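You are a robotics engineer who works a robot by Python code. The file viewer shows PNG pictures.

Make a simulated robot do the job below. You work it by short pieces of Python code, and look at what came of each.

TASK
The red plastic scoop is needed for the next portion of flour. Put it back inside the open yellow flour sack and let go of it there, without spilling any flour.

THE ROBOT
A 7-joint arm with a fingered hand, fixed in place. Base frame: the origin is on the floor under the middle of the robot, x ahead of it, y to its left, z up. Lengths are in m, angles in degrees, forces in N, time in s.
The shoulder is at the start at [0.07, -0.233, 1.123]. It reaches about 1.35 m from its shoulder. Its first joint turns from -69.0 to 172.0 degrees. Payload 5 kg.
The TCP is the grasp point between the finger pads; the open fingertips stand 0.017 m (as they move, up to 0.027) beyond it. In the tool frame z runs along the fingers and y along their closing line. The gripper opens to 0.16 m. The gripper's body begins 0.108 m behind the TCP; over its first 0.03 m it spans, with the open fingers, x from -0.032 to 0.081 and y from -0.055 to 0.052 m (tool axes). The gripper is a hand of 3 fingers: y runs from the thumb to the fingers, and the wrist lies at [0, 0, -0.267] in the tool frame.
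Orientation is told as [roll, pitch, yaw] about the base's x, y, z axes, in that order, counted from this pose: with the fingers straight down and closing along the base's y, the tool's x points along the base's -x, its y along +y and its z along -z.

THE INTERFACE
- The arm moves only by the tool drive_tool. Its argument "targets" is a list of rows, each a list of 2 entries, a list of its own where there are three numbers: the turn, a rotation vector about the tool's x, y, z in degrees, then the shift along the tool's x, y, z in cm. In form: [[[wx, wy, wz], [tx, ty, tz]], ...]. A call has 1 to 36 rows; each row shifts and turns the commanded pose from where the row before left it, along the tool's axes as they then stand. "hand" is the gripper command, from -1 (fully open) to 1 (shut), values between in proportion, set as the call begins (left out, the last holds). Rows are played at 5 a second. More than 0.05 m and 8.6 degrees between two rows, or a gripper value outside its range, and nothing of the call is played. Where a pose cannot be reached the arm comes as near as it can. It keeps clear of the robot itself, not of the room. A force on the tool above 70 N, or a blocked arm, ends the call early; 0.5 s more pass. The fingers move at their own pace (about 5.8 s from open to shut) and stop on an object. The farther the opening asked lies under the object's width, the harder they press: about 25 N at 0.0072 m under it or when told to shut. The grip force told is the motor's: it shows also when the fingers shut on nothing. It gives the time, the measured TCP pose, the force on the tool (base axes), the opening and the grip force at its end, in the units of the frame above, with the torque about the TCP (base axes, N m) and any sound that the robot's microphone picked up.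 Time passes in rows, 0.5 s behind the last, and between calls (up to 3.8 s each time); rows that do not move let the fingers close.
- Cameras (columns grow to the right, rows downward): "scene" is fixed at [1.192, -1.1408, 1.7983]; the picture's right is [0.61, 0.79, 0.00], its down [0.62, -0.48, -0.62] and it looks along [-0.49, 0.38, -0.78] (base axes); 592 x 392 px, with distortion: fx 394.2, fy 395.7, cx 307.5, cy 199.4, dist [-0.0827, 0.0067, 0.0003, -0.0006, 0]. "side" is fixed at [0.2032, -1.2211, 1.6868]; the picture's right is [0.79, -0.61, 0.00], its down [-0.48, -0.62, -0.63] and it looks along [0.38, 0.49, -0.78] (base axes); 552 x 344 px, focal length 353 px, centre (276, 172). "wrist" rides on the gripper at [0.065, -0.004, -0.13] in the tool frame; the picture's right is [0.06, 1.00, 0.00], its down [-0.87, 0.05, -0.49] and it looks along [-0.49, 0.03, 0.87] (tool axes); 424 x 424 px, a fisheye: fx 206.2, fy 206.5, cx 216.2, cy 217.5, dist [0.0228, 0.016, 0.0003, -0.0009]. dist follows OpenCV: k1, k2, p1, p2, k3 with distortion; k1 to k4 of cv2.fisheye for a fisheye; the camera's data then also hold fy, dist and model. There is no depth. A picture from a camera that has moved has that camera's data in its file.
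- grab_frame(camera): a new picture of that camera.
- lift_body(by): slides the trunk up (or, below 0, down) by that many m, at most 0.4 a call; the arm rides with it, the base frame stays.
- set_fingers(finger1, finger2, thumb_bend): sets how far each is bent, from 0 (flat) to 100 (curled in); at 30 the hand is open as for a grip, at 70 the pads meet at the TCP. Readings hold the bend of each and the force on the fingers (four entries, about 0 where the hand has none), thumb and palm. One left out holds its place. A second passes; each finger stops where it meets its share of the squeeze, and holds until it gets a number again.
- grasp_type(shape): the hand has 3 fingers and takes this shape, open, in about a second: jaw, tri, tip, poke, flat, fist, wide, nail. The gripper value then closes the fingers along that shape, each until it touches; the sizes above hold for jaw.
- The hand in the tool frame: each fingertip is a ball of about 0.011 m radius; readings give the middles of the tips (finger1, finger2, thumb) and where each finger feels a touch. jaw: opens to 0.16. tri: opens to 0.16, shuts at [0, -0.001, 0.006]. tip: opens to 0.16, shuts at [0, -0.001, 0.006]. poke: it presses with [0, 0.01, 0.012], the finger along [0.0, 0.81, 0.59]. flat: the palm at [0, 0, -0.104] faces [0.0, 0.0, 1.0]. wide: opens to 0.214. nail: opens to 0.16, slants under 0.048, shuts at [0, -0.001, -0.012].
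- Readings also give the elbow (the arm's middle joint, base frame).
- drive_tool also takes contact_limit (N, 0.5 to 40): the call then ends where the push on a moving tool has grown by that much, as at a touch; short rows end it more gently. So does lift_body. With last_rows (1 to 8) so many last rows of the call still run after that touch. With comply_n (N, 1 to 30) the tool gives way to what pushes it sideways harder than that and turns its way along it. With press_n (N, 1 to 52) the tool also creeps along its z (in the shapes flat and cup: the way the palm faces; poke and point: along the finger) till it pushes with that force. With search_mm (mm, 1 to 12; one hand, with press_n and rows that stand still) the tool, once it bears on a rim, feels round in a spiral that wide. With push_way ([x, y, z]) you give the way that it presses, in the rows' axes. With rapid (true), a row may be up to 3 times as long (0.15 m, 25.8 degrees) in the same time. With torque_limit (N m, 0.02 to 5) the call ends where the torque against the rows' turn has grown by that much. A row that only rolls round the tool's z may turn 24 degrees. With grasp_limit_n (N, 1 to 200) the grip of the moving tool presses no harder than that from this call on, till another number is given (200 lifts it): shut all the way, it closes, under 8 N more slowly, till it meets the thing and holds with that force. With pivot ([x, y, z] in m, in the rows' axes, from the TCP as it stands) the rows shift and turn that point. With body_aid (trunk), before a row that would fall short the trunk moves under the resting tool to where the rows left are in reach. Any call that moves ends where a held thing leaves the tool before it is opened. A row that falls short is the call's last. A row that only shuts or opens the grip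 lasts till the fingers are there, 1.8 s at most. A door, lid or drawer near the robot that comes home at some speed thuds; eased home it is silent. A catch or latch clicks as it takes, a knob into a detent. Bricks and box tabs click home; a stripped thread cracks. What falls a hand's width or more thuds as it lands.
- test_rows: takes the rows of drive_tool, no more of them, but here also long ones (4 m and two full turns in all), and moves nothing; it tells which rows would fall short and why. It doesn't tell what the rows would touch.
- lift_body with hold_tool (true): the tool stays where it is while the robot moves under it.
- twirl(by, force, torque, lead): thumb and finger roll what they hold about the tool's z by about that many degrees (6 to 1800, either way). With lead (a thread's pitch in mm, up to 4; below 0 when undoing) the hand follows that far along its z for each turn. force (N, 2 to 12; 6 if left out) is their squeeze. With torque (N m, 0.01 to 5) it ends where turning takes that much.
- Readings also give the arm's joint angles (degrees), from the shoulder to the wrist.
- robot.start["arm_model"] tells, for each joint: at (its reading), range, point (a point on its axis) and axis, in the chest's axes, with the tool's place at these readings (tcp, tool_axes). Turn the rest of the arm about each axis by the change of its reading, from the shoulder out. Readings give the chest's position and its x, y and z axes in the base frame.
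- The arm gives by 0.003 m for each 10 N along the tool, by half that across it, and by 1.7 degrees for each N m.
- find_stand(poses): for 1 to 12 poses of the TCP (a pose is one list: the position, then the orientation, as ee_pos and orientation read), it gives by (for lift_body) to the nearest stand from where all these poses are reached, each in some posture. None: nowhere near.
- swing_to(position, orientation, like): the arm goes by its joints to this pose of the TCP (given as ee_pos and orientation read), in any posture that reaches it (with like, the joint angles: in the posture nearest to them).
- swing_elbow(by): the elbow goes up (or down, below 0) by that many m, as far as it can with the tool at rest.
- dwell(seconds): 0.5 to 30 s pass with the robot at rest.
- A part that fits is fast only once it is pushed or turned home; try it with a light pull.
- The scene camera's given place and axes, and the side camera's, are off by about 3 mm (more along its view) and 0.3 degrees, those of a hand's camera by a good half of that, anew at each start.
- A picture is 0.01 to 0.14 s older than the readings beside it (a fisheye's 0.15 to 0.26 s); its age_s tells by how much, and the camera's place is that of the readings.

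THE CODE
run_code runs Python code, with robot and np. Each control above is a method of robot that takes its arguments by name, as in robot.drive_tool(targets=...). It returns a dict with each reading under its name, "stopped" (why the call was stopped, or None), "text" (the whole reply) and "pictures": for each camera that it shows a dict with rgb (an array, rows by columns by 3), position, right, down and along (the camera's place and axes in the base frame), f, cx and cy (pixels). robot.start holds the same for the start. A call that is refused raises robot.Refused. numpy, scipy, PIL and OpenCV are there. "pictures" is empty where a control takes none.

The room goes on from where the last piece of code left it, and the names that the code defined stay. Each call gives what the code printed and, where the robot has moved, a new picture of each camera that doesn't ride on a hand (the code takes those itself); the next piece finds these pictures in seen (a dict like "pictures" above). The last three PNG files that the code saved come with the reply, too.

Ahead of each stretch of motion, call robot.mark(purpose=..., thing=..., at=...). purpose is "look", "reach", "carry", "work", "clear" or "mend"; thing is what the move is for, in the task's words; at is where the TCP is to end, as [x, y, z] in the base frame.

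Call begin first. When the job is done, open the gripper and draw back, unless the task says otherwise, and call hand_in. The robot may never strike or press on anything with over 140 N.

Request:
begin()

```text
The code runs in /workdir/runs/start0.
time: 0.0
ee_pos: [0.4657, -0.6517, 1.2541]
orientation: [0.0, 0.1, -0.1]
wrist_force: [-0.1, -0.1, -0.2]
wrist_torque: [0.01, 0.0, 0.01]
grip_width: 0.1598
gripper_force: 0.0
shape: jaw
bend: [30.0, 30.0, 30.0]
finger forces: [0.1, 0.0, 0.0, 0.1, 0.0, 0.1]
fingertips: [[0.015, 0.0903, 0.0066], [-0.0152, 0.0904, 0.0071], [0.0, -0.092, 0.0054]]
joint angles: [9.9, 144.6, -6.3, 102.2, -83.8, 53.6, 7.1]
elbow: [0.029, -0.5615, 1.5788]
trunk travel left (down, up): [-0.513, 0.427]
chest position: [0.0025, -0.0056, 1.1226]
chest axes: [[1.0, -0.0002, -0.0017], [0.0002, 1.0, 0.0052], [0.0016, -0.0052, 1.0]]
at 0 s; pictures: scene, side
```

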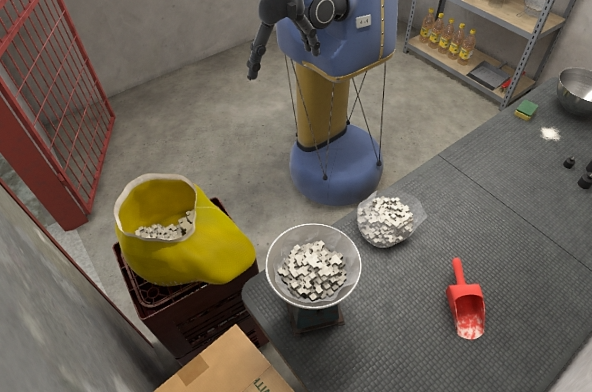

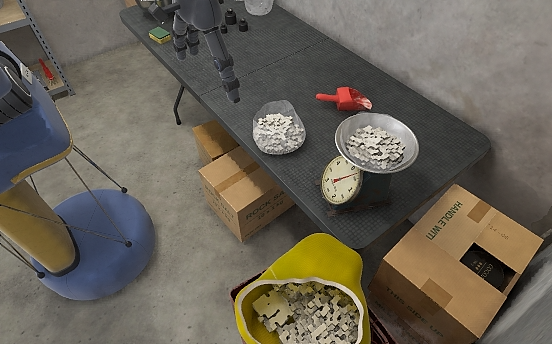

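```python
from PIL import Image
import cv2, json
S=robot.start
print(S.keys())
print(S['arm_model'])
for k,p in S['pictures'].items():
    print(k,{a:b for a,b in p.items() if a!='rgb'})
def crop(p,box,sc,name):
    im=Image.fromarray(p['rgb'] if isinstance(p,dict) else p).crop(box)
    im=im.resize((im.width*sc,im.height*sc),Image.BICUBIC); im.save(name)
P0=S['pictures']
crop(P0['scene'],(420,245,520,355),9,'a.png')
crop(P0['side'],(305,70,385,125),12,'b.png')
w=robot.grab_frame(camera='wrist')
print(w.keys())
W0=w['pictures']['wrist']
print({a:b for a,b in W0.items() if a!='rgb'})
crop(W0,(0,0,424,424),2,'c.png')
```

```text
dict_keys(['stopped', 'text', 'time', 'ee_pos', 'orientation', 'wrist_force', 'wrist_torque', 'grip_width', 'gripper_force', 'shape', 'bend', 'finger forces', 'fingertips', 'joint angles', 'elbow', 'trunk travel left (down, up)', 'chest position', 'chest axes', 'pictures', 'arm_model'])
{'at': [9.88, 144.62, -6.25, 102.23, -83.75, 53.65, 7.12], 'range': [[-66.0, 170.0], [-23.0, 147.0], [-147.0, 147.0], [2.0, 144.0], [-84.0, 84.0], [-115.0, 115.0], [-172.0, 172.0]], 'point': [[0.0681, -0.1394, 0.0014], [0.0681, -0.2274, 0.0018], [0.0443, -0.3242, 0.1376], [0.0261, -0.5536, 0.4586], [0.4519, -0.5604, 0.4626], [0.4614, -0.6362, 0.4075], [0.4615, -0.6367, 0.3525]], 'axis': [[0.0, -1.0, 0.0052], [-0.9849, -0.0009, -0.1733], [-0.1413, -0.5749, 0.806], [0.0076, 0.8135, 0.5815], [0.0716, -0.5805, 0.8111], [0.9923, 0.1238, 0.001], [0.0022, -0.0095, -1.0]], 'slides': [False, False, False, False, False, False, False], 'tcp': [0.462, -0.6387, 0.1408], 'tool_axes': [[-1.0, 0.0001, -0.0022], [0.0001, 1.0, -0.0095], [0.0022, -0.0095, -1.0]]}
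scene {'position': array([ 1.192 , -1.1408,  1.7983]), 'right': array([0.6138, 0.7895, 0.    ]), 'down': array([ 0.6185, -0.4809, -0.6214]), 'along': array([-0.4906,  0.3814, -0.7835]), 'f': 394.2, 'cx': 307.5, 'cy': 199.4, 'fy': 395.7, 'dist': array([-0.0827,  0.0067,  0.0003, -0.0006,  0.    ]), 'model': 'radial', 'age_s': 0.115}
wrist {'position': array([ 0.4007, -0.6556,  1.384 ]), 'right': array([-0.0627,  0.9981,  0.0016]), 'down': array([0.8698, 0.0538, 0.4904]), 'along': array([ 0.4894,  0.0321, -0.8715]), 'f': 206.2, 'cx': 216.2, 'cy': 217.5, 'fy': 206.5, 'dist': array([ 0.0228,  0.016 ,  0.0003, -0.0009]), 'model': 'fisheye', 'age_s': 0.245}
side {'position': array([ 0.2032, -1.2211,  1.6868]), 'right': array([ 0.791 , -0.6118,  0.    ]), 'down': array([-0.4775, -0.6174, -0.6251]), 'along': array([ 0.3825,  0.4945, -0.7805]), 'f': 353.3, 'cx': 276.0, 'cy': 172.0, 'age_s': 0.068}
dict_keys(['stopped', 'text', 'taken', 'pictures'])
{'position': array([ 0.4007, -0.6556,  1.384 ]), 'right': array([-0.0627,  0.9981,  0.0016]), 'down': array([0.8698, 0.0538, 0.4904]), 'along': array([ 0.4894,  0.0321, -0.8715]), 'f': 206.2, 'cx': 216.2, 'cy': 217.5, 'fy': 206.5, 'dist': array([ 0.0228,  0.016 ,  0.0003, -0.0009]), 'model': 'fisheye', 'age_s': 0.245}
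at 0 s; pictures: a.png, b.png, c.png
```

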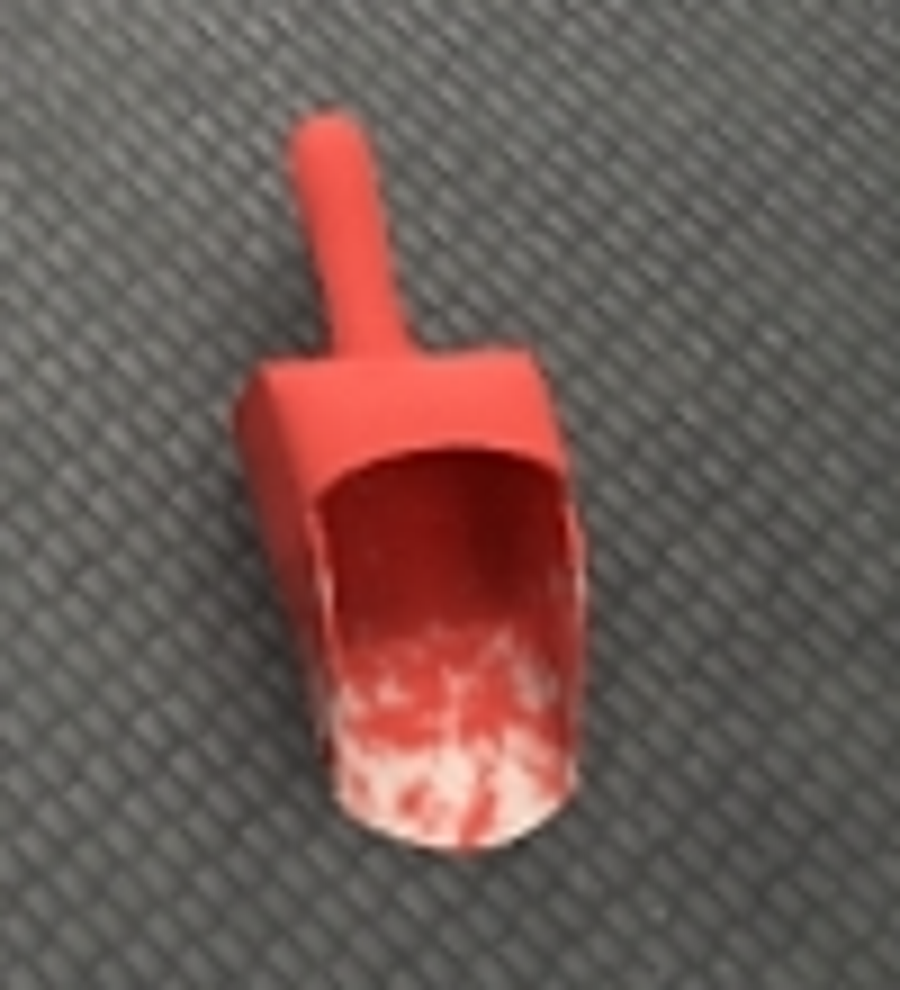

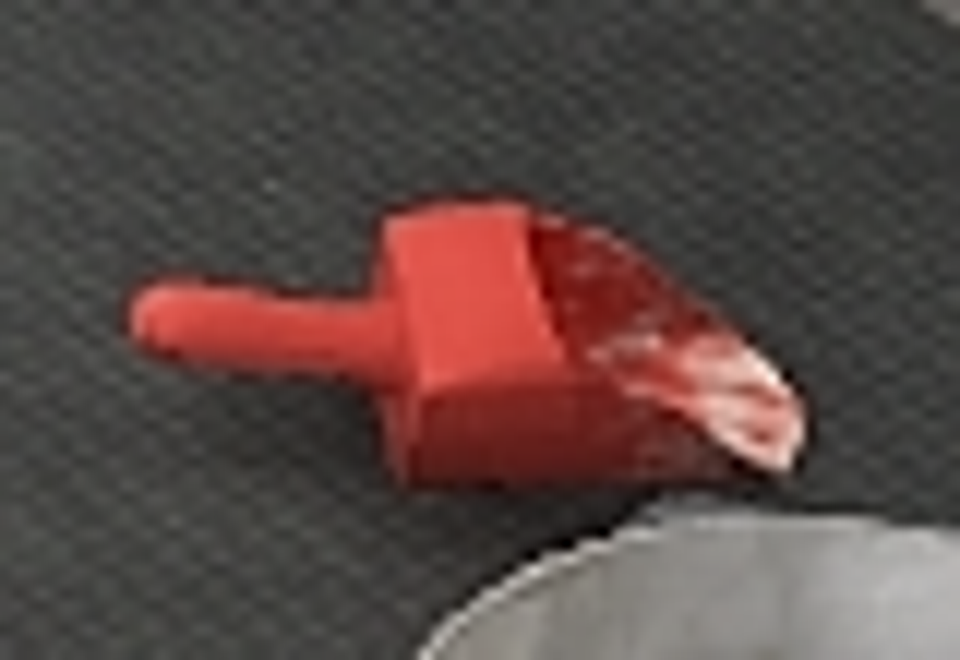

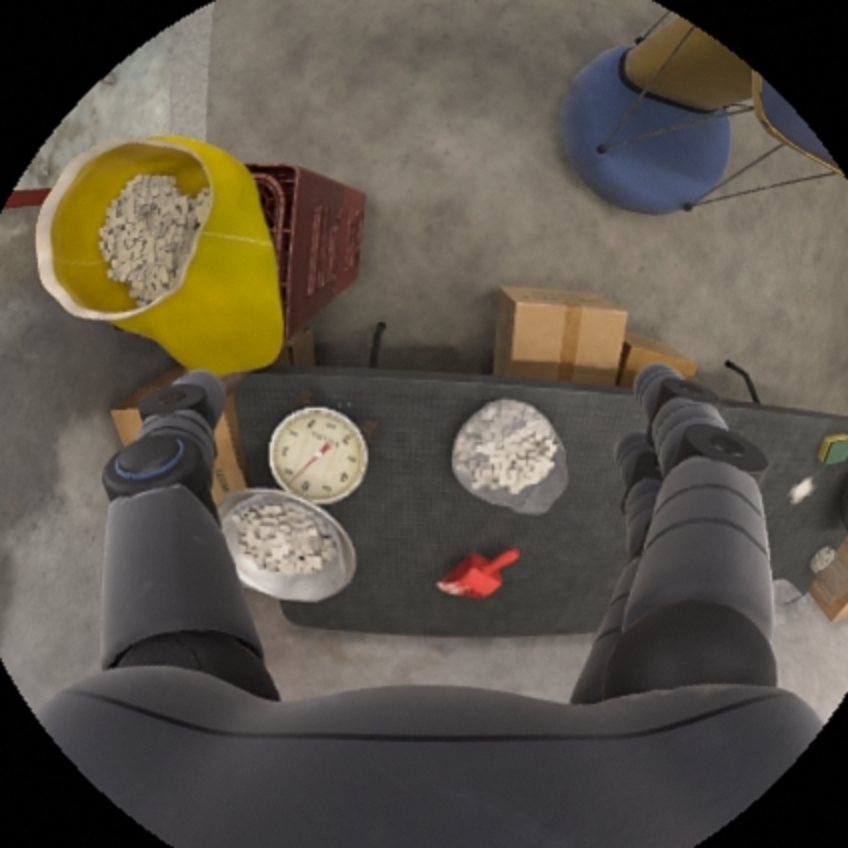

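```python
from scipy.spatial.transform import Rotation as Rot
from scipy.optimize import least_squares
np.set_printoptions(precision=4,suppress=True)
def KD(p):
    return np.array([[p['f'],0,p['cx']],[0,p.get('fy',p['f']),p['cy']],[0,0,1.]]), np.array(p.get('dist',np.zeros(5)),float)
def RC(p): return np.array([p['right'],p['down'],p['along']],float)
def ray(p,uv):
    K,D=KD(p); a=np.array(uv,float).reshape(1,1,2)
    n=(cv2.fisheye.undistortPoints(a,K,D) if p.get('model')=='fisheye' else cv2.undistortPoints(a,K,D)).ravel()
    d=RC(p).T@np.array([n[0],n[1],1]); return np.array(p['position']),d/np.linalg.norm(d)
def proj(p,X):
    X=np.atleast_2d(np.array(X,float)); K,D=KD(p); c=(X-p['position'])@RC(p).T
    if p.get('model')=='fisheye':
        r=np.hypot(c[:,0],c[:,1]); th=np.arctan2(r,c[:,2]); td=th*(1+D[0]*th**2+D[1]*th**4+D[2]*th**6+D[3]*th**8)
        return np.c_[K[0,0]*td*c[:,0]/r+K[0,2],K[1,1]*td*c[:,1]/r+K[1,2]]
    return cv2.projectPoints(c.reshape(-1,1,3),np.zeros(3),np.zeros(3),K,D)[0].reshape(-1,2)
def tri(*obs):
    A=np.zeros((3,3));b=np.zeros(3)
    for p,uv in obs:
        o,d=ray(p,uv);M=np.eye(3)-np.outer(d,d);A+=M;b+=M@o
    X=np.linalg.solve(A,b)
    return X,[np.round(proj(p,X)[0]-uv,1) for p,uv in obs]
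def onz(p,uv,z):
    o,d=ray(p,uv); return o+d*(z-o[2])/d[2]
sc,sd=P0['scene'],P0['side']
A=lambda x,y:(420+x/9-.5,245+y/9-.5)
B=lambda x,y:(305+x/12-.5,70+y/12-.5)
for n,a,b in [('hend',(326,125),(140,315)),('hroot',(375,365),(395,340)),('top back R',(266,362),(420,390)),('top back L',(530,352),(385,218)),('hoodfront R',(316,498),(565,372)),('hoodfront L',(565,475),(527,208)),('tip',(462,852),(803,410)),('tipR',(337,795),(783,470)),('tipL',(577,785),(745,345))]:
    print(n,*tri((sc,A(*a)),(sd,B(*b))))
crop(sc,(95,155,275,335),5,'a.png')
crop(sd,(215,220,395,344),6,'b.png')
crop(W0,(10,50,190,210),6,'c.png')
```

```text
hend [ 1.0049 -0.4414  0.7883] [array([-0.4,  0.6]), array([-0.3, -0.5])]
hroot [ 1.07   -0.4942  0.7809] [array([-0.8,  1. ]), array([-0.5, -0.7])]
top back R [ 1.0487 -0.5264  0.7914] [array([-0.6,  0.8]), array([-0.4, -0.6])]
top back L [ 1.0997 -0.4575  0.7925] [array([-0.5,  0.6]), array([-0.3, -0.5])]
hoodfront R [ 1.0886 -0.5514  0.7947] [array([-0.6,  0.8]), array([-0.4, -0.5])]
hoodfront L [ 1.1333 -0.4884  0.8001] [array([-0.6,  0.8]), array([-0.4, -0.6])]
tip [ 1.1867 -0.5774  0.7456] [array([-0.7,  0.8]), array([-0.5, -0.6])]
tipR [ 1.1513 -0.5984  0.7533] [array([-0.8,  1.1]), array([-0.6, -0.7])]
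tipL [ 1.1967 -0.5381  0.7467] [array([-1.5,  2. ]), array([-1. , -1.3])]
at 0 s; pictures: a.png, b.png, c.png
```

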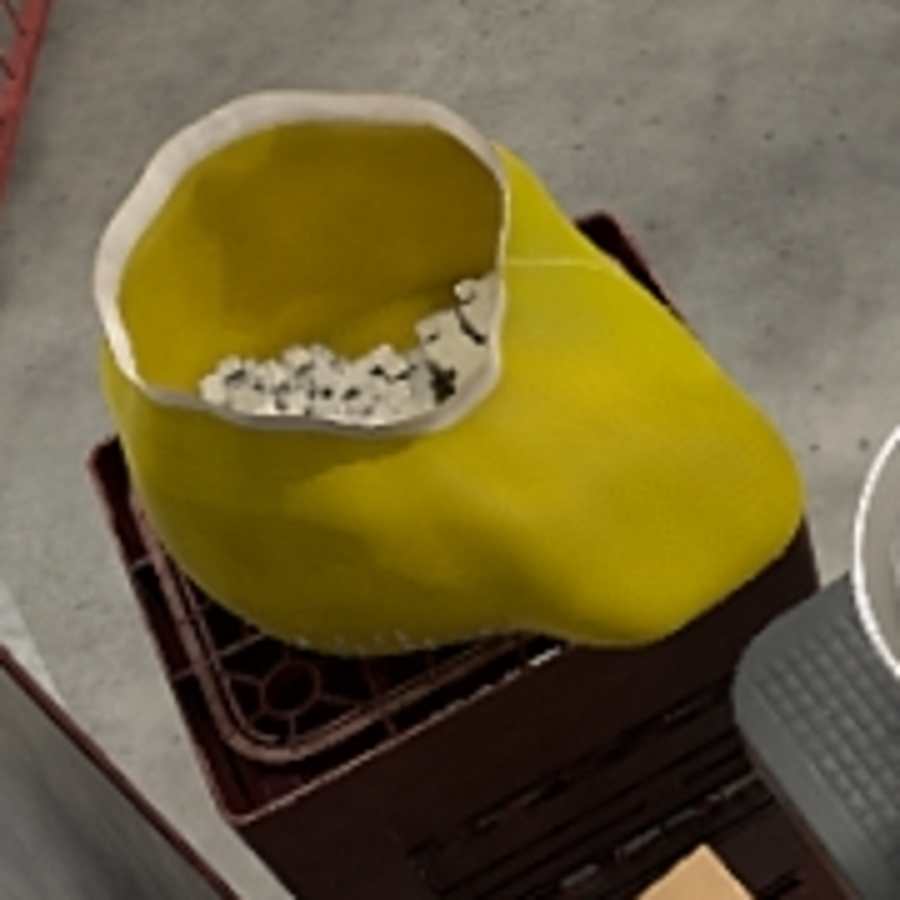

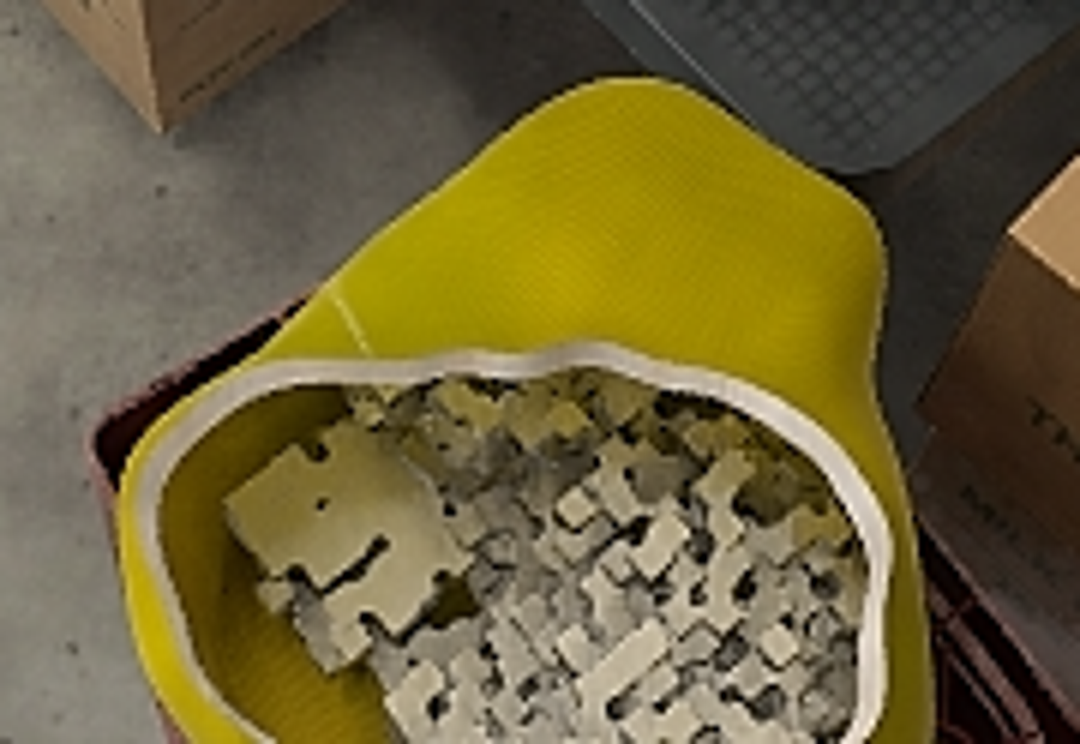

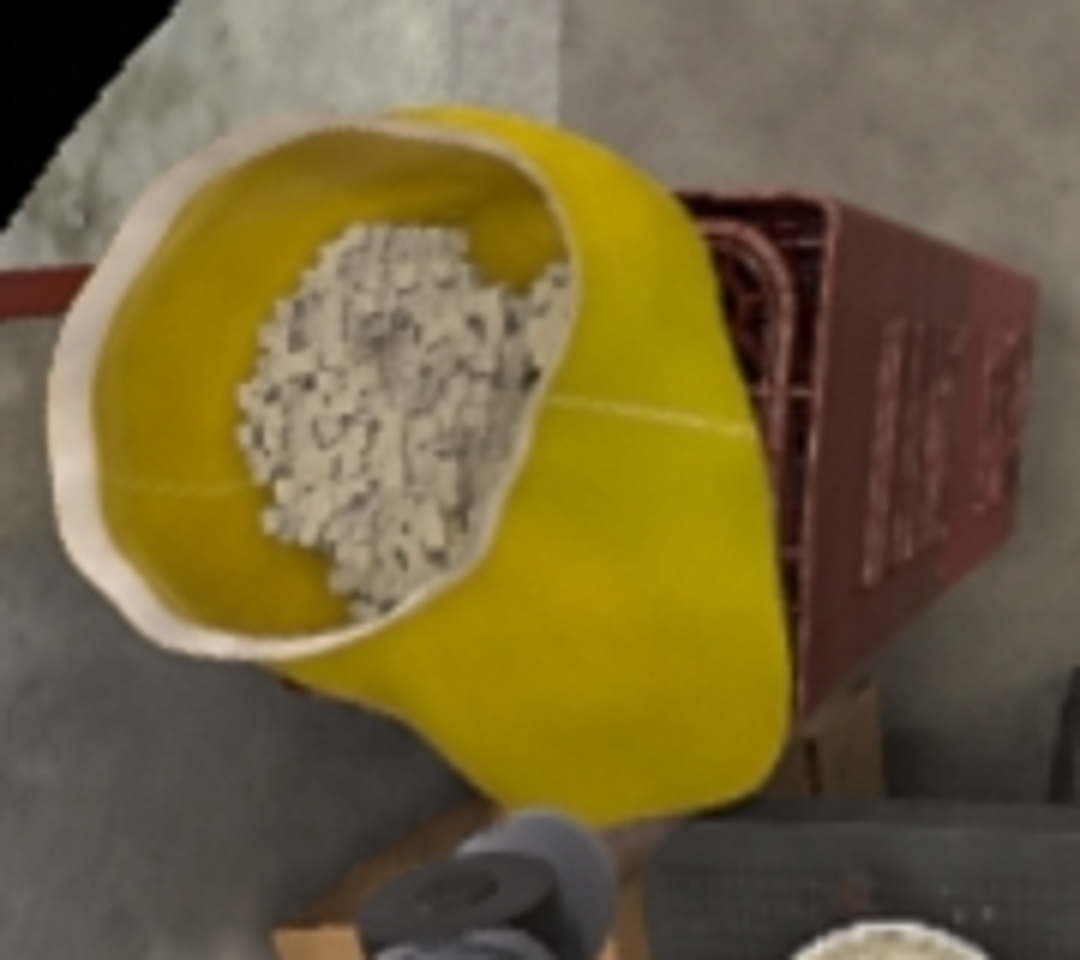

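```python
A=lambda x,y:(95+x/5-.5,155+y/5-.5)
B=lambda x,y:(215+x/6-.5,220+y/6-.5)
C=lambda x,y:(10+x/6-.5,50+y/6-.5)
ra=np.array([A(*q) for q in [(505,262),(508,200),(492,145),(440,102),(380,94),(280,92),(230,105),(165,150),(125,200),(98,260),(100,320),(130,375),(170,400),(230,416),(300,424),(370,434),(440,428),(480,400),(500,360),(503,300)]])
rb=np.array([B(*q) for q in [(250,742),(190,670),(150,570),(135,490),(165,430),(230,375),(300,358),(375,358),(450,348),(520,352),(590,340),(660,362),(730,375),(800,415),(860,480),(892,545),(888,630),(885,720)]])
rc=np.array([C(*q) for q in [(548,398),(575,320),(577,250),(555,185),(510,145),(440,125),(360,115),(290,115),(220,140),(150,190),(100,265),(58,330),(47,400),(50,490),(65,560),(110,600),(160,645),(230,660),(300,652),(370,630),(430,595),(480,555),(505,480)]])
def dpoly(q,poly,closed=True):
    a=poly;b=np.roll(poly,-1,0)
    if not closed:a=a[:-1];b=b[:-1]
    t=np.clip(((q-a)*(b-a)).sum(1)/((b-a)**2).sum(1),0,1)
    return np.linalg.norm(a+t[:,None]*(b-a)-q,axis=1).min()
print('seam',tri((sc,A(507,262)),(sd,B(372,356)),(W0,C(550,398))))
rim=[]
for q in rc:
    best=[]
    for z in np.arange(.7,1.15,.003):
        X=onz(W0,q,z);da=dpoly(proj(sc,X)[0],ra);u=proj(sd,X)[0]
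        db=dpoly(u,rb,False) if u[1]<343 else 1.0
        best.append((da**2+db**2,z,X,da,db))
    b=min(best,key=lambda t:t[0]);rim.append(b[2]);print(b[2],round(b[3],1),round(b[4],1))
rim=np.array(rim)
print('crate corner',tri((sc,A(608,213)),(sd,B(88,432)),(W0,C(832,197))))
print('flour hole',tri((sc,A(442,382)),(sd,B(452,603)),(W0,C(530,378))))
print('flour corner',tri((sc,A(458,288)),(sd,B(228,497))))
```

```text
seam (array([ 0.4093, -0.9616,  0.8507]), [array([ 0.5, -1.4]), array([1.2, 1.7]), array([0.6, 0.6])])
[ 0.4072 -0.9597  0.859 ] 0.3 0.1
[ 0.3741 -0.9408  0.865 ] 0.5 0.2
[ 0.3442 -0.9356  0.871 ] 0.6 0.0
[ 0.3157 -0.9425  0.877 ] 0.7 0.0
[ 0.2984 -0.9554  0.892 ] 0.3 0.3
[ 0.2871 -0.9819  0.904 ] 0.0 0.1
[ 0.2792 -1.0116  0.919 ] 0.1 0.0
[ 0.275  -1.0388  0.931 ] 0.2 0.3
[ 0.2789 -1.0725  0.937 ] 0.1 1.0
[ 0.286  -1.1371  0.916 ] 0.1 1.0
[ 0.3199 -1.1342  0.952 ] 0.3 1.0
[ 0.3455 -1.138   0.976 ] 0.7 1.0
[ 0.3722 -1.1653  0.964 ] 0.3 1.0
[ 0.4089 -1.0579  1.057 ] 0.3 1.0
[ 0.4441 -1.1812  0.955 ] 1.1 0.2
[ 0.4667 -1.1646  0.946 ] 0.1 0.3
[ 0.4914 -1.1423  0.94  ] 0.1 0.9
[ 0.5053 -1.1153  0.922 ] 0.5 1.4
[ 0.5095 -1.091   0.898 ] 0.1 0.8
[ 0.5058 -1.062   0.877 ] 1.3 2.0
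[ 0.4943 -1.0359  0.859 ] 1.7 2.0
[ 0.4768 -1.0038  0.859 ] 0.8 0.6
[ 0.4424 -0.9839  0.862 ] 1.0 0.1
crate corner (array([ 0.3147, -0.8662,  0.7267]), [array([-0.5, -0.2]), array([-0.3,  0.2]), array([0.4, 0.7])])
flour hole (array([ 0.3954, -1.0295,  0.7552]), [array([-0.8,  0.5]), array([-0.1, -1.1]), array([ 0.2, -0.4])])
flour corner (array([ 0.3439, -0.9662,  0.7768]), [array([ 4.6, -4.7]), array([5.8, 6.3])])
at 0 s; pictures: none, as the robot has not moved
```

```python
from scipy.ndimage import uniform_filter, gaussian_filter
def avgframe(cam,n=5):
    fr=[robot.grab_frame(camera=cam)['pictures'][cam] for _ in range(n)]
    p=dict(fr[-1]);p['rgb']=np.mean([f['rgb'].astype(float) for f in fr],0).astype(np.uint8);return p
def ortho(p,xs,ys,z,gray=True):
    X,Y=np.meshgrid(xs,ys);uv=proj(p,np.c_[X.ravel(),Y.ravel(),np.broadcast_to(z,X.shape).ravel()]).astype(np.float32)
    im=p['rgb'].astype(np.float32)
    if gray: im=im.mean(2)
    return cv2.remap(im,uv[:,0].reshape(X.shape),uv[:,1].reshape(X.shape),cv2.INTER_CUBIC)
xs=np.arange(.24,.6,.001);ys=np.arange(-.86,-1.24,-.001)
def ncc(a,b,s=12):
    g=lambda v:gaussian_filter(v,s)
    a=gaussian_filter(a,1.5)-gaussian_filter(a,8);b=gaussian_filter(b,1.5)-gaussian_filter(b,8)
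    return g(a*b)/np.sqrt(g(a*a)*g(b*b)+1)
zs=np.arange(.72,.9,.003)
N=np.array([ncc(ortho(sd,xs,ys,z),ortho(W0,xs,ys,z)) for z in zs])
Z=zs[N.argmax(0)];Q=N.max(0)
print('     ',' '.join('%5.2f'%x for x in xs[40:300:20]))
for j in range(80,340,20):
    print('%5.2f'%ys[j],' '.join(('%5.3f'%Z[j,i] if Q[j,i]>.45 else '  -  ') for i in range(40,300,20)))
ims=[]
for p in (sd,W0,sc):
    o=np.clip(ortho(p,xs,ys,.785,False),0,255).astype(np.uint8).copy()
    for X in rim: cv2.circle(o,(int((X[0]-.24)*1000),int((-.86-X[1])*1000)),2,(255,0,0),-1)
    ims.append(o)
Image.fromarray(np.hstack(ims)).resize((1620,570),Image.BICUBIC).save('a.png')
crop(sc,(250,175,440,345),5,'b.png');crop(sd,(240,85,430,230),5,'c.png')
```

```text
0.28  0.30  0.32  0.34  0.36  0.38  0.40  0.42  0.44  0.46  0.48  0.50  0.52
-0.94   -     -     -     -   0.729   -     -   0.858   -     -     -     -     -  
-0.96 0.891 0.879 0.873   -     -     -     -   0.858 0.855 0.855 0.855   -     -  
-0.98 0.882 0.882   -     -     -     -     -   0.855 0.855 0.855 0.852 0.855   -  
-1.00 0.876 0.861   -     -   0.756   -     -     -     -   0.855 0.855 0.858 0.861
-1.02 0.900 0.894   -   0.756 0.759 0.759 0.759   -     -     -   0.861 0.864 0.867
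-1.04   -     -     -   0.759 0.759   -     -     -     -     -     -   0.867   -  
-1.06   -     -     -     -   0.759 0.762 0.771   -   0.855 0.786   -   0.885 0.885
-1.08   -     -     -     -     -     -     -     -     -   0.792 0.789 0.888 0.891
-1.10   -     -   0.867   -     -     -     -   0.792 0.792 0.789 0.786 0.897 0.900
-1.12   -     -     -   0.876   -     -     -   0.792   -   0.786 0.900 0.900 0.900
-1.14   -     -     -   0.873 0.873   -     -     -     -     -     -   0.900 0.900
-1.16   -     -     -     -     -     -     -     -   0.825   -     -     -     -  
-1.18   -     -     -     -     -     -     -     -   0.828   -     -     -     -
at 0 s; pictures: a.png, b.png, c.png
```

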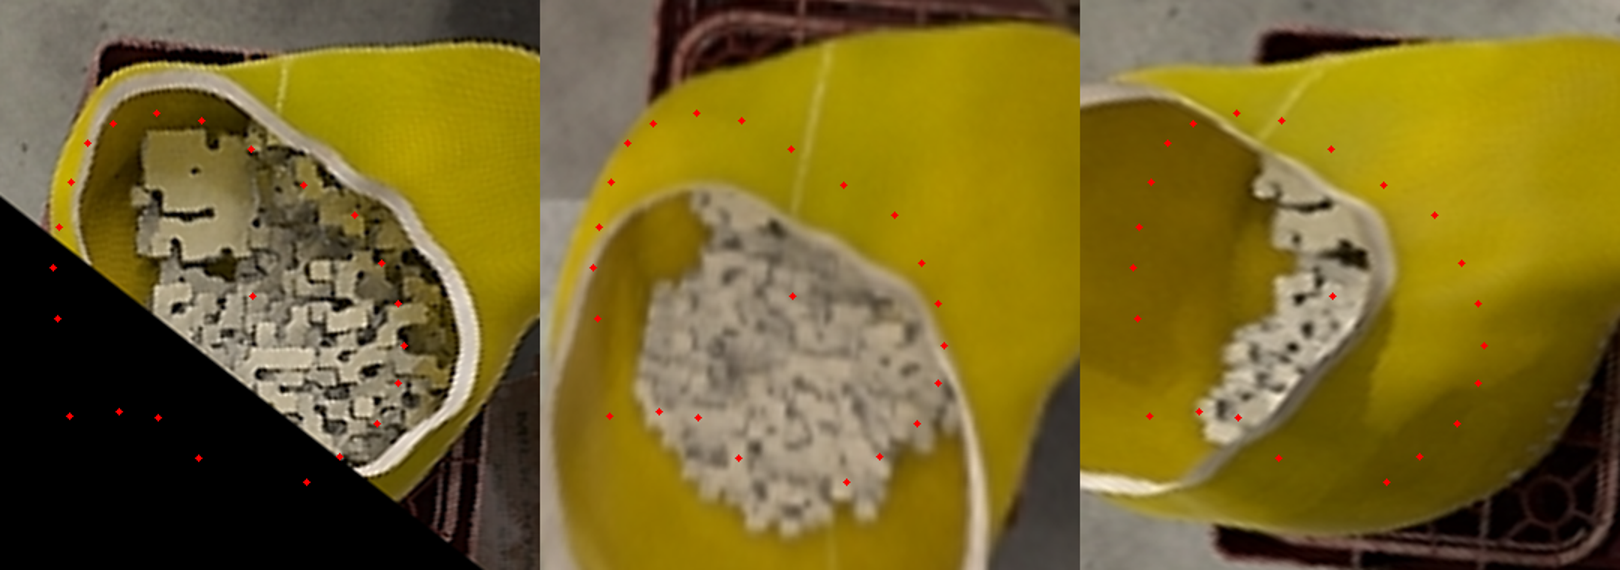

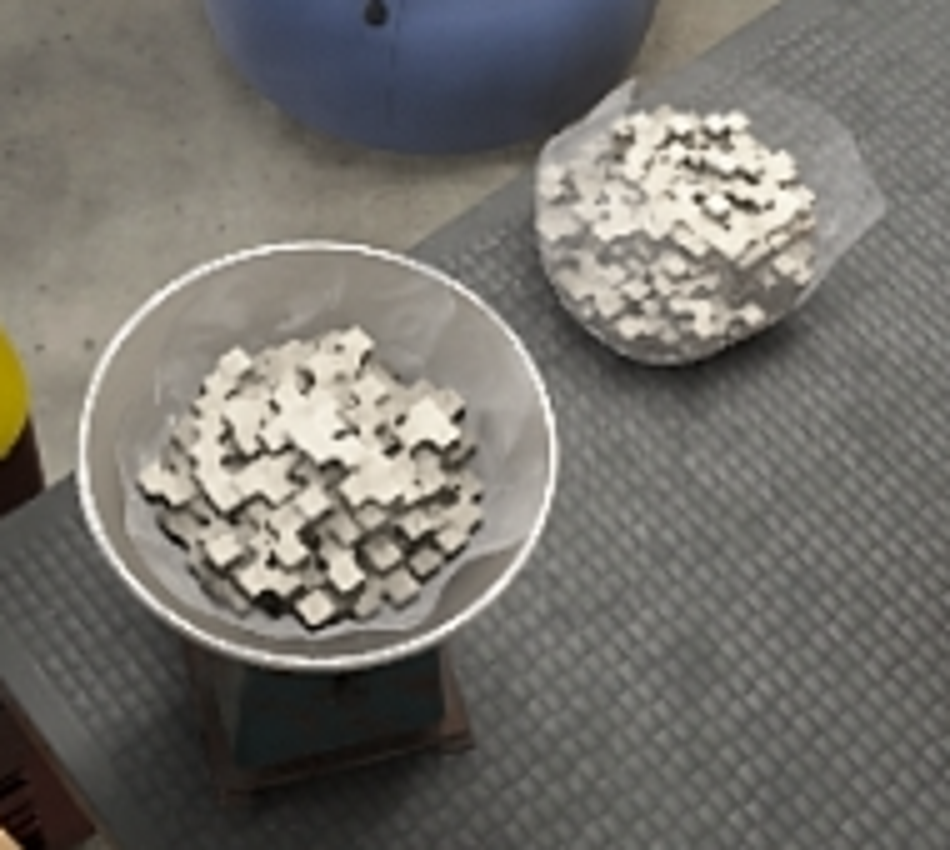

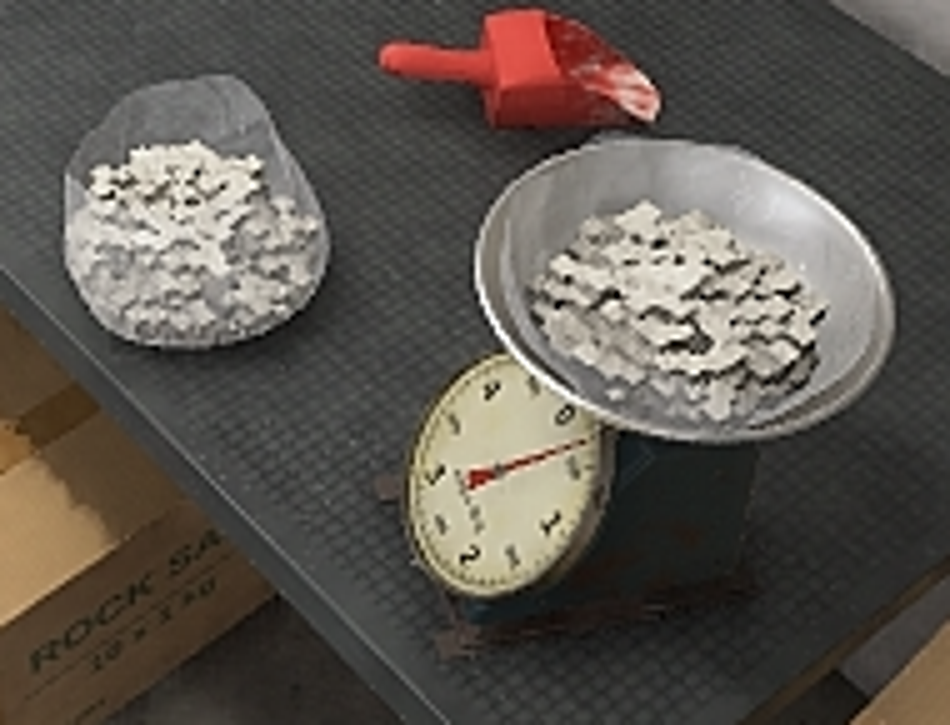

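```python
A=lambda x,y:(250+x/5-.5,175+y/5-.5)
B=lambda x,y:(240+x/5-.5,85+y/5-.5)
print('bowl',tri((sc,A(318,452)),(sd,B(685,288))))
print('bag',tri((sc,A(700,190)),(sd,B(185,195))))
print('bag top',tri((sc,A(885,210)),(sd,B(235,78))))
R0=np.diag([-1.,1,-1])
def RM(o): return Rot.from_euler('xyz',o,degrees=True).as_matrix()@R0
def OR(R): return Rot.from_matrix(R@R0).as_euler('xyz',degrees=True)
def rows_from(p,R,poses):
    rows=[]
    for q,Rq in poses:
        rows.append([Rot.from_matrix(R.T@Rq).as_rotvec(degrees=True).tolist(),(100*R.T@(q-p)).tolist()]);p,R=q,Rq
    return rows
from scipy.special import comb
def bez(ctrl,Ra,Rb,n,r0=0,r1=1,acc=.25):
    ctrl=np.array(ctrl,float);m=len(ctrl)-1;t=np.linspace(0,1,600)
    c=sum(comb(m,i)*(t**i*(1-t)**(m-i))[:,None]*ctrl[i] for i in range(m+1))
    s=np.r_[0,np.cumsum(np.linalg.norm(np.diff(c,axis=0),axis=1))];s/=s[-1]
    u=(np.arange(n)+.5)/n;v=np.minimum(1,np.minimum(u,1-u)/acc+.08);f=np.cumsum(v)/v.sum()
    rv=Rot.from_matrix(Ra.T@Rb).as_rotvec();out=[]
    for a in f:
        b=np.clip((a-r0)/(r1-r0),0,1)
        out.append((np.array([np.interp(a,s,c[:,k]) for k in range(3)]),Ra@Rot.from_rotvec(rv*b).as_matrix()))
    return out
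p0=np.array(S['ee_pos']);Rs=RM(S['orientation'])
G=np.array([1.044,-.470,.777])
for tilt in (10,15,20,25):
    Rg=RM([0,-tilt,-36.5]);pre=G-.10*Rg[:,2]
    poses=bez([p0,pre-.15*Rg[:,2],pre],Rs,Rg,20)+[(G,Rg),(G+[-.05,0,.15],Rg),(np.array([.8,-.65,1.15]),RM([0,-tilt,-45])),(np.array([.37,-1.02,1.12]),RM([0,-10,-54])),(np.array([.37,-1.02,.83]),RM([0,-10,-54]))]
    print(tilt,robot.test_rows(targets=rows_from(p0,Rs,poses))['text'])
```

```text
bowl (array([ 0.8396, -0.8523,  0.9728]), [array([-0.8,  0.9]), array([-0.7, -0.7])])
bag (array([ 0.7714, -0.4887,  0.8083]), [array([-0.1,  0.2]), array([-0.1, -0.2])])
bag top (array([ 0.863 , -0.4286,  0.8317]), [array([-0.6,  0.9]), array([-0.5, -0.8])])
10 would fall short: row 17, 18, 19, 20, 21, 22 (row 17: joint 1, 2 at its end (1 is at the shoulder); short by 0.025 m and 1.0 degrees; another posture of the arm reaches the last pose; with body_aid the robot looks for a place from which the rows are in reach)
fingertips at the last pose, as now bent (base frame): [[0.435, -0.955, 0.823], [0.453, -0.979, 0.828], [0.297, -1.074, 0.828]]
15 would fall short: row 18, 19, 20, 21, 22 (row 18: joint 1, 2 at its end (1 is at the shoulder); short by 0.008 m and 0.0 degrees; another posture of the arm reaches the last pose; with body_aid the robot looks for a place from which the rows are in reach)
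fingertips at the last pose, as now bent (base frame): [[0.435, -0.955, 0.823], [0.453, -0.979, 0.828], [0.297, -1.074, 0.827]]
20 would fall short: row 21, 22 (row 21: joint 1, 2 at its end (1 is at the shoulder); short by 0.084 m and 0.0 degrees; another posture of the arm reaches the last pose; with body_aid the robot looks for a place from which the rows are in reach)
fingertips at the last pose, as now bent (base frame): [[0.435, -0.955, 0.822], [0.453, -0.979, 0.827], [0.297, -1.074, 0.827]]
25 would fall short: row 21, 22 (row 21: joint 1, 2 at its end (1 is at the shoulder); short by 0.052 m and 0.0 degrees; another posture of the arm reaches the last pose; with body_aid the robot looks for a place from which the rows are in reach)
fingertips at the last pose, as now bent (base frame): [[0.435, -0.955, 0.823], [0.452, -0.979, 0.828], [0.296, -1.074, 0.827]]
at 0 s; pictures: scene, side
```

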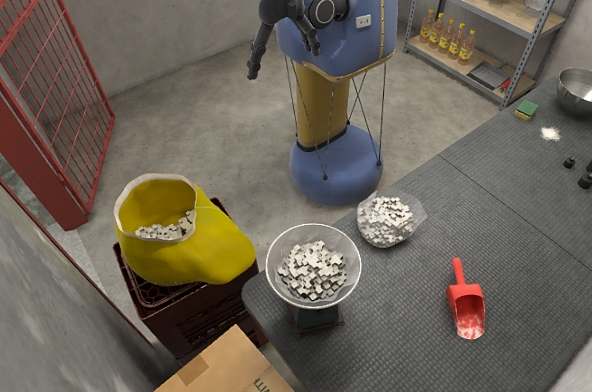

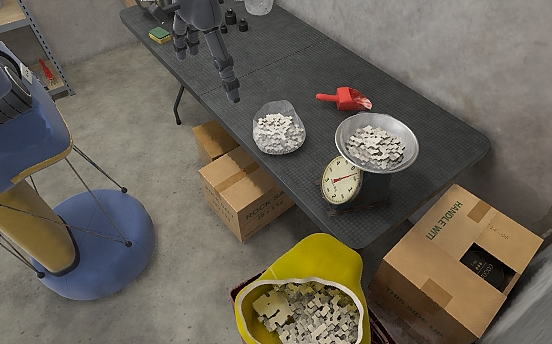

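```python
AM=S['arm_model'];q0=np.array(AM['at']);rng=np.array(AM['range']);AP=np.array(AM['point']);AX=np.array(AM['axis'])
CP=np.array(S['chest position']);CA=np.array(S['chest axes']).T
def fk(q,dz=0):
    R=np.eye(3);t=np.zeros(3);pts=[]
    for i in range(7):
        pts.append(R@AP[i]+t)
        Ri=Rot.from_rotvec(AX[i]/np.linalg.norm(AX[i])*np.radians(q[i]-q0[i])).as_matrix()
        t=t+R@(AP[i]-Ri@AP[i]);R=R@Ri
    c=CP+[0,0,dz]
    return CA@(R@np.array(AM['tcp'])+t)+c,CA@R@np.array(AM['tool_axes']).T,np.array(pts)@CA.T+c
print(fk(q0))
def ik(p,R,seed,dz=0,w=1e-5):
    def f(q):
        a,b,_=fk(q,dz);return np.r_[a-p,.3*Rot.from_matrix(b@R.T).as_rotvec(),w*(q-seed)]
    r=least_squares(f,np.clip(seed,rng[:,0]+.1,rng[:,1]-.1),bounds=(rng[:,0],rng[:,1]),max_nfev=80)
    return r.x,np.linalg.norm(r.fun[:6])
rs=np.random.RandomState(0)
Rg=RM([0,-20,-36.5]);D=np.array([.37,-1.02,.83]);Rd=RM([0,-10,-54])
for nm,p,R in (('G',G,Rg),('D',D,Rd)):
  for dz in (0,-.15,-.3):
    print(nm,dz)
    for k in range(9):
        q,e=ik(p,R,q0 if k==0 else rs.uniform(rng[:,0],rng[:,1]),dz)
        if e<.002 or k==0: print('  ',k,q.round(0),round(e,4),fk(q,dz)[2][3].round(2))
print(robot.find_stand(poses=[[*G,0,-20,-36.5],[*D,0,-10,-54]]))
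```

```text
(array([ 0.4646, -0.6451,  1.2593]), array([[-1.    ,  0.0003,  0.0006],
       [ 0.0003,  1.    , -0.0043],
       [-0.0005, -0.0043, -1.0001]]), array([[ 0.0706, -0.145 ,  1.1232],
       [ 0.0706, -0.233 ,  1.1231],
       [ 0.047 , -0.3305,  1.2584],
       [ 0.0292, -0.5616,  1.5783],
       [ 0.455 , -0.5685,  1.5815],
       [ 0.4644, -0.644 ,  1.526 ],
       [ 0.4644, -0.6442,  1.471 ]]))
G 0
   0 [-66. 147.  38.  73. -49.  10.  78.] 0.0315 [ 0.52 -0.52  1.29]
   1 [ 83.  36. -74.  55. -84. -27.  52.] 0.0 [ 0.54 -0.53  1.08]
   2 [  97.   36. -106.   60.  -72.   -7.   61.] 0.0 [ 0.55 -0.53  1.17]
   3 [ 90. -16.  90.  61.  70.  -3. 172.] 0.0 [ 0.62 -0.12  1.12]
   4 [ 90. -16.  90.  61.  70.  -3. 172.] 0.0 [ 0.62 -0.12  1.12]
   6 [105. -11. 126.  67.  45.  18. 152.] 0.0 [ 0.61 -0.15  1.25]
   7 [  51.   11.   11.   68.  -37. -104.  -34.] 0.0 [ 0.52 -0.35  0.81]
G -0.15
   0 [-66. 147.  56.  63. -71.   9.  65.] 0.0062 [ 0.52 -0.51  1.15]
   1 [  61.    9.   14.   69.  -37. -115.  -38.] 0.0 [ 0.57 -0.33  0.73]
   2 [  58.   15.   -1.   72.    0. -113.  -64.] 0.0 [ 0.55 -0.37  0.72]
   3 [123.  -4. 147.  70.  26.  35. 135.] 0.0 [ 0.56 -0.21  1.25]
   4 [103.  35. -99.  56. -84.  -7.  57.] 0.0 [ 0.54 -0.52  1.08]
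   8 [ 97. -14.  86.  58.  79.   0. 172.] 0.0 [ 0.62 -0.13  1.05]
G -0.3
   0 [-63. 147.  69.  56. -84.   5.  57.] 0.0174 [ 0.51 -0.51  1.03]
   1 [116. -10. 109.  55.  72.  26. 167.] 0.0 [ 0.58 -0.17  1.06]
   4 [ 118.   28. -118.   50.  -84.   11.   55.] 0.0 [ 0.53 -0.47  1.05]
   6 [131.  -3. 147.  65.  29.  47. 136.] 0.0 [ 0.52 -0.22  1.16]
   8 [121.  -9. 121.  58.  62.  34. 160.] 0.0 [ 0.56 -0.18  1.09]
D 0
   0 [ 23. 117. -55.  90. -54.  18.  45.] 0.0 [-0.   -0.75  1.34]
   3 [132.  37. 105.  91.  44.  22.  98.] 0.0 [ 0.4 -0.6  1.4]
   4 [-18. 135. -61.  93.  -1.  29.  73.] 0.0 [ 0.2  -0.66  1.47]
   5 [ 31. 115. -56.  89. -60.  15.  42.] 0.0 [-0.02 -0.76  1.31]
   6 [ -6. 130. -57.  93. -19.  28.  63.] 0.0 [ 0.12 -0.69  1.45]
   8 [ 99.  34.  87.  84.  84.  -1. 115.] 0.0 [ 0.51 -0.58  1.19]
D -0.15
   0 [ 24. 123. -44.  86. -67.  25.  39.] 0.0 [-0.02 -0.72  1.24]
   2 [ 15. 129. -47.  88. -54.  31.  46.] 0.0 [ 0.01 -0.69  1.3 ]
   4 [-22. 147. -71.  91.  19.  40.  85.] 0.0 [ 0.25 -0.57  1.39]
   5 [136.  31.  94.  88.  57.  29. 105.] 0.0 [ 0.4  -0.55  1.3 ]
   7 [-16. 145. -67.  92.   7.  41.  78.] 0.0 [ 0.21 -0.58  1.39]
   8 [145.  31. 100.  90.  42.  35.  97.] 0.0 [ 0.34 -0.55  1.35]
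D -0.3
   0 [ 17. 129. -33.  77. -77.  33.  31.] 0.0 [ 0.   -0.68  1.15]
   2 [170.  29. 113.  86.   2.  54.  76.] 0.0 [ 0.17 -0.53  1.29]
   8 [134.  29.  78.  76.  81.  31. 119.] 0.0 [ 0.4  -0.54  1.16]
{'stopped': None, 'text': 'by: 0.0', 'by': 0.0, 'pictures': {}}
at 0 s; pictures: scene, side
```

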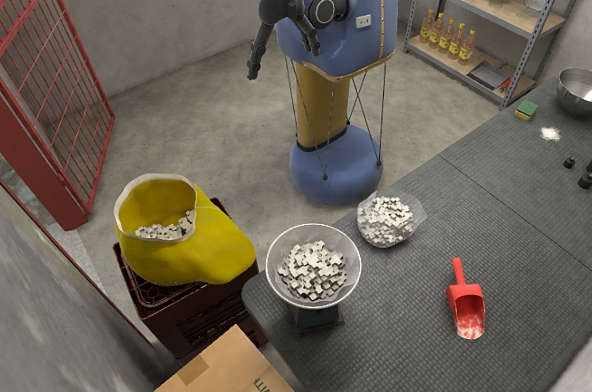

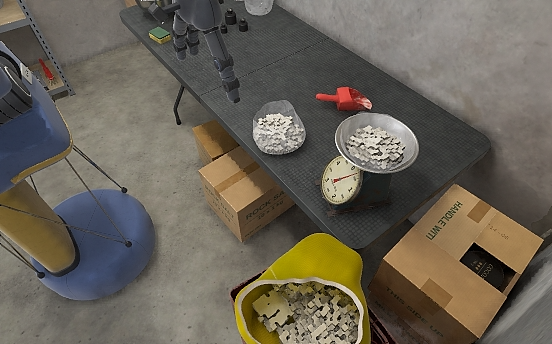

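```python
def plan(dz,tilt):
    up=np.array([0,0,-dz]);Rg=RM([0,-tilt,-36.5]);pre=G-.10*Rg[:,2]
    Rd=RM([0,-tilt+12,-54])
    poses=bez([p0-up,pre-.12*Rg[:,2],pre],Rs,Rg,10)+[(G+.005*Rg[:,2],Rg)]+bez([G,G+[-.05,0,.3],[.55,-.6,1.08],[.37,-1.02,1.04]],Rg,Rd,14)+[(D,Rd),(D+[0,0,.2],Rd)]
    return [(p+up,R) for p,R in poses]
for dz in (-.1,-.15,-.2,-.25):
  for tilt in (20,25,30,35):
    print(dz,tilt,robot.test_rows(targets=rows_from(p0,Rs,plan(dz,tilt)))['text'].split('\n')[0][:170])
```

```text
-0.1 20 would fall short: row 11, 12 (row 11: joint 1, 2 at its end (1 is at the shoulder); short by 0.034 m and 1.0 degrees; another posture of the arm reaches the last pose; wi
-0.1 25 every row is in reach
-0.1 30 every row is in reach
-0.1 35 every row is in reach
-0.15 20 would fall short: row 11, 12 (row 11: joint 1, 2 at its end (1 is at the shoulder); short by 0.023 m and 0.0 degrees; another posture of the arm reaches the last pose; wi
-0.15 25 every row is in reach
-0.15 30 every row is in reach
-0.15 35 every row is in reach
-0.2 20 would fall short: row 9, 10, 11, 12, 13, 14 (row 9: joint 2, 5 at its end (1 is at the shoulder); short by 0.055 m and 4.0 degrees; another posture of the arm reaches the
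-0.2 25 every row is in reach
-0.2 30 every row is in reach
-0.2 35 every row is in reach
-0.25 20 would fall short: row 8, 9, 10, 11, 12, 13, 14, 15, 16 (row 8: joint 2, 5 at its end (1 is at the shoulder); short by 0.059 m and 4.0 degrees; another posture of the arm 
-0.25 25 would fall short: row 9, 10, 13, 14 (row 9: joint 2, 5 at its end (1 is at the shoulder); short by 0.036 m and 3.0 degrees; another posture of the arm reaches the last po
-0.25 30 every row is in reach
-0.25 35 every row is in reach
at 0 s; pictures: scene, side
```

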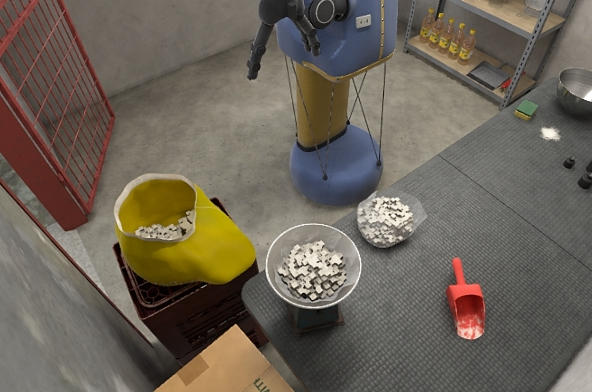

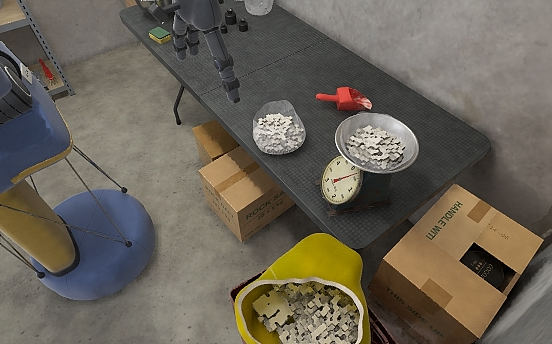

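```python
Rg=RM([0,-26,-36.5]);G=np.array([1.041,-.468,.777]);pre=G-.085*Rg[:,2]
robot.mark(purpose='reach',thing='red plastic scoop',at=G.tolist())
r=robot.lift_body(by=-.14);print(r['stopped'],r['ee_pos'],r['orientation'])
p=np.array(r['ee_pos']);R=RM(r['orientation'])
poses=bez([p,pre-.2*Rg[:,2],pre],R,Rg,18,r1=.85)
rows=rows_from(p,R,poses)
print(max(np.linalg.norm(x[1]) for x in rows),max(np.linalg.norm(x[0]) for x in rows))
t=robot.test_rows(targets=rows_from(p,R,poses+[(G+.008*Rg[:,2],Rg)]))['text'];print(t)
if t.startswith('every'):
    r=robot.drive_tool(targets=rows,hand=.2);print(r['text'])
    W1=robot.grab_frame(camera='wrist')['pictures']['wrist'];crop(W1,(0,0,424,424),2,'c.png')
```

```text
None [0.4659, -0.6518, 1.1166] [0.1, 0.1, -0.1]
4.734410802528786 3.6921034534405184
every row is in reach
fingertips at the last pose, as now bent (base frame): [[1.088, -0.39, 0.757], [1.11, -0.406, 0.77], [0.99, -0.544, 0.765]]
time: 7.1
ee_pos: [1.0106, -0.4431, 0.8525]
orientation: [-0.1, -25.9, -36.3]
wrist_force: [0.9, -1.1, -0.2]
wrist_torque: [-0.03, 0.0, -0.02]
grip_width: 0.0645
gripper_force: 0.0
shape: jaw
bend: [54.0, 54.0, 54.0]
finger forces: [0.0, 0.0, 0.0, 0.0, 0.0, 0.0]
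fingertips: [[0.0148, 0.0419, 0.0057], [-0.0152, 0.0419, 0.0068], [0.0008, -0.044, 0.0056]]
joint angles: [-56.9, 146.6, 51.1, 74.9, -70.9, 5.9, 74.0]
elbow: [0.4881, -0.5189, 1.2282]
joints allow a turn about the tool's z of: [100.0, -240.0]
trunk travel left (down, up): [-0.373, 0.567]
chest position: [0.0062, -0.0043, 0.9833]
chest axes: [[1.0, 0.0, -0.005], [0.0, 1.0, 0.0042], [0.005, -0.0042, 1.0]]
at 7 s; pictures: scene, side, c.png
```

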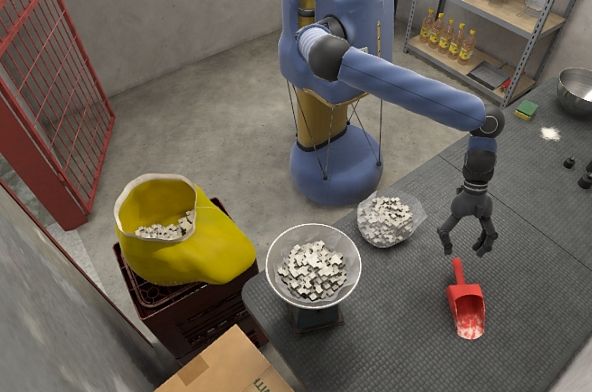

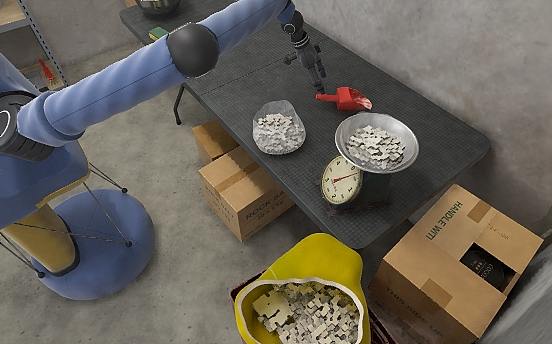

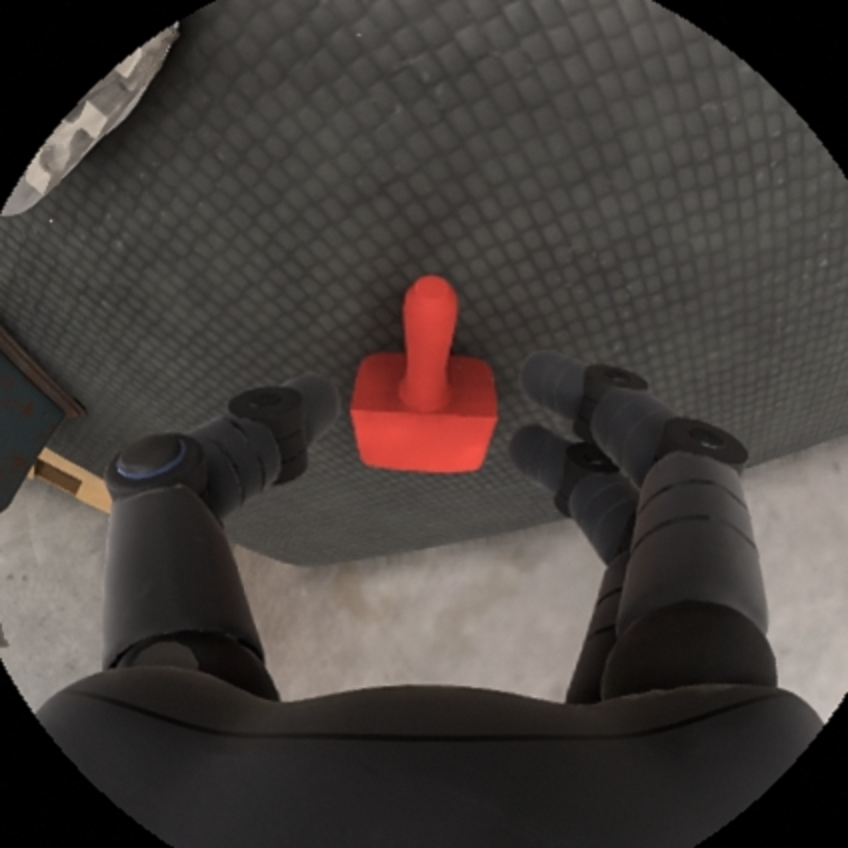

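```python
r1=r
crop(W1,(160,125,270,245),8,'a.png')
crop(seen['scene'],(420,170,520,300),7,'b.png')
crop(seen['side'],(265,15,385,125),8,'c.png')
```

```text
at 7 s; pictures: a.png, b.png, c.png
```

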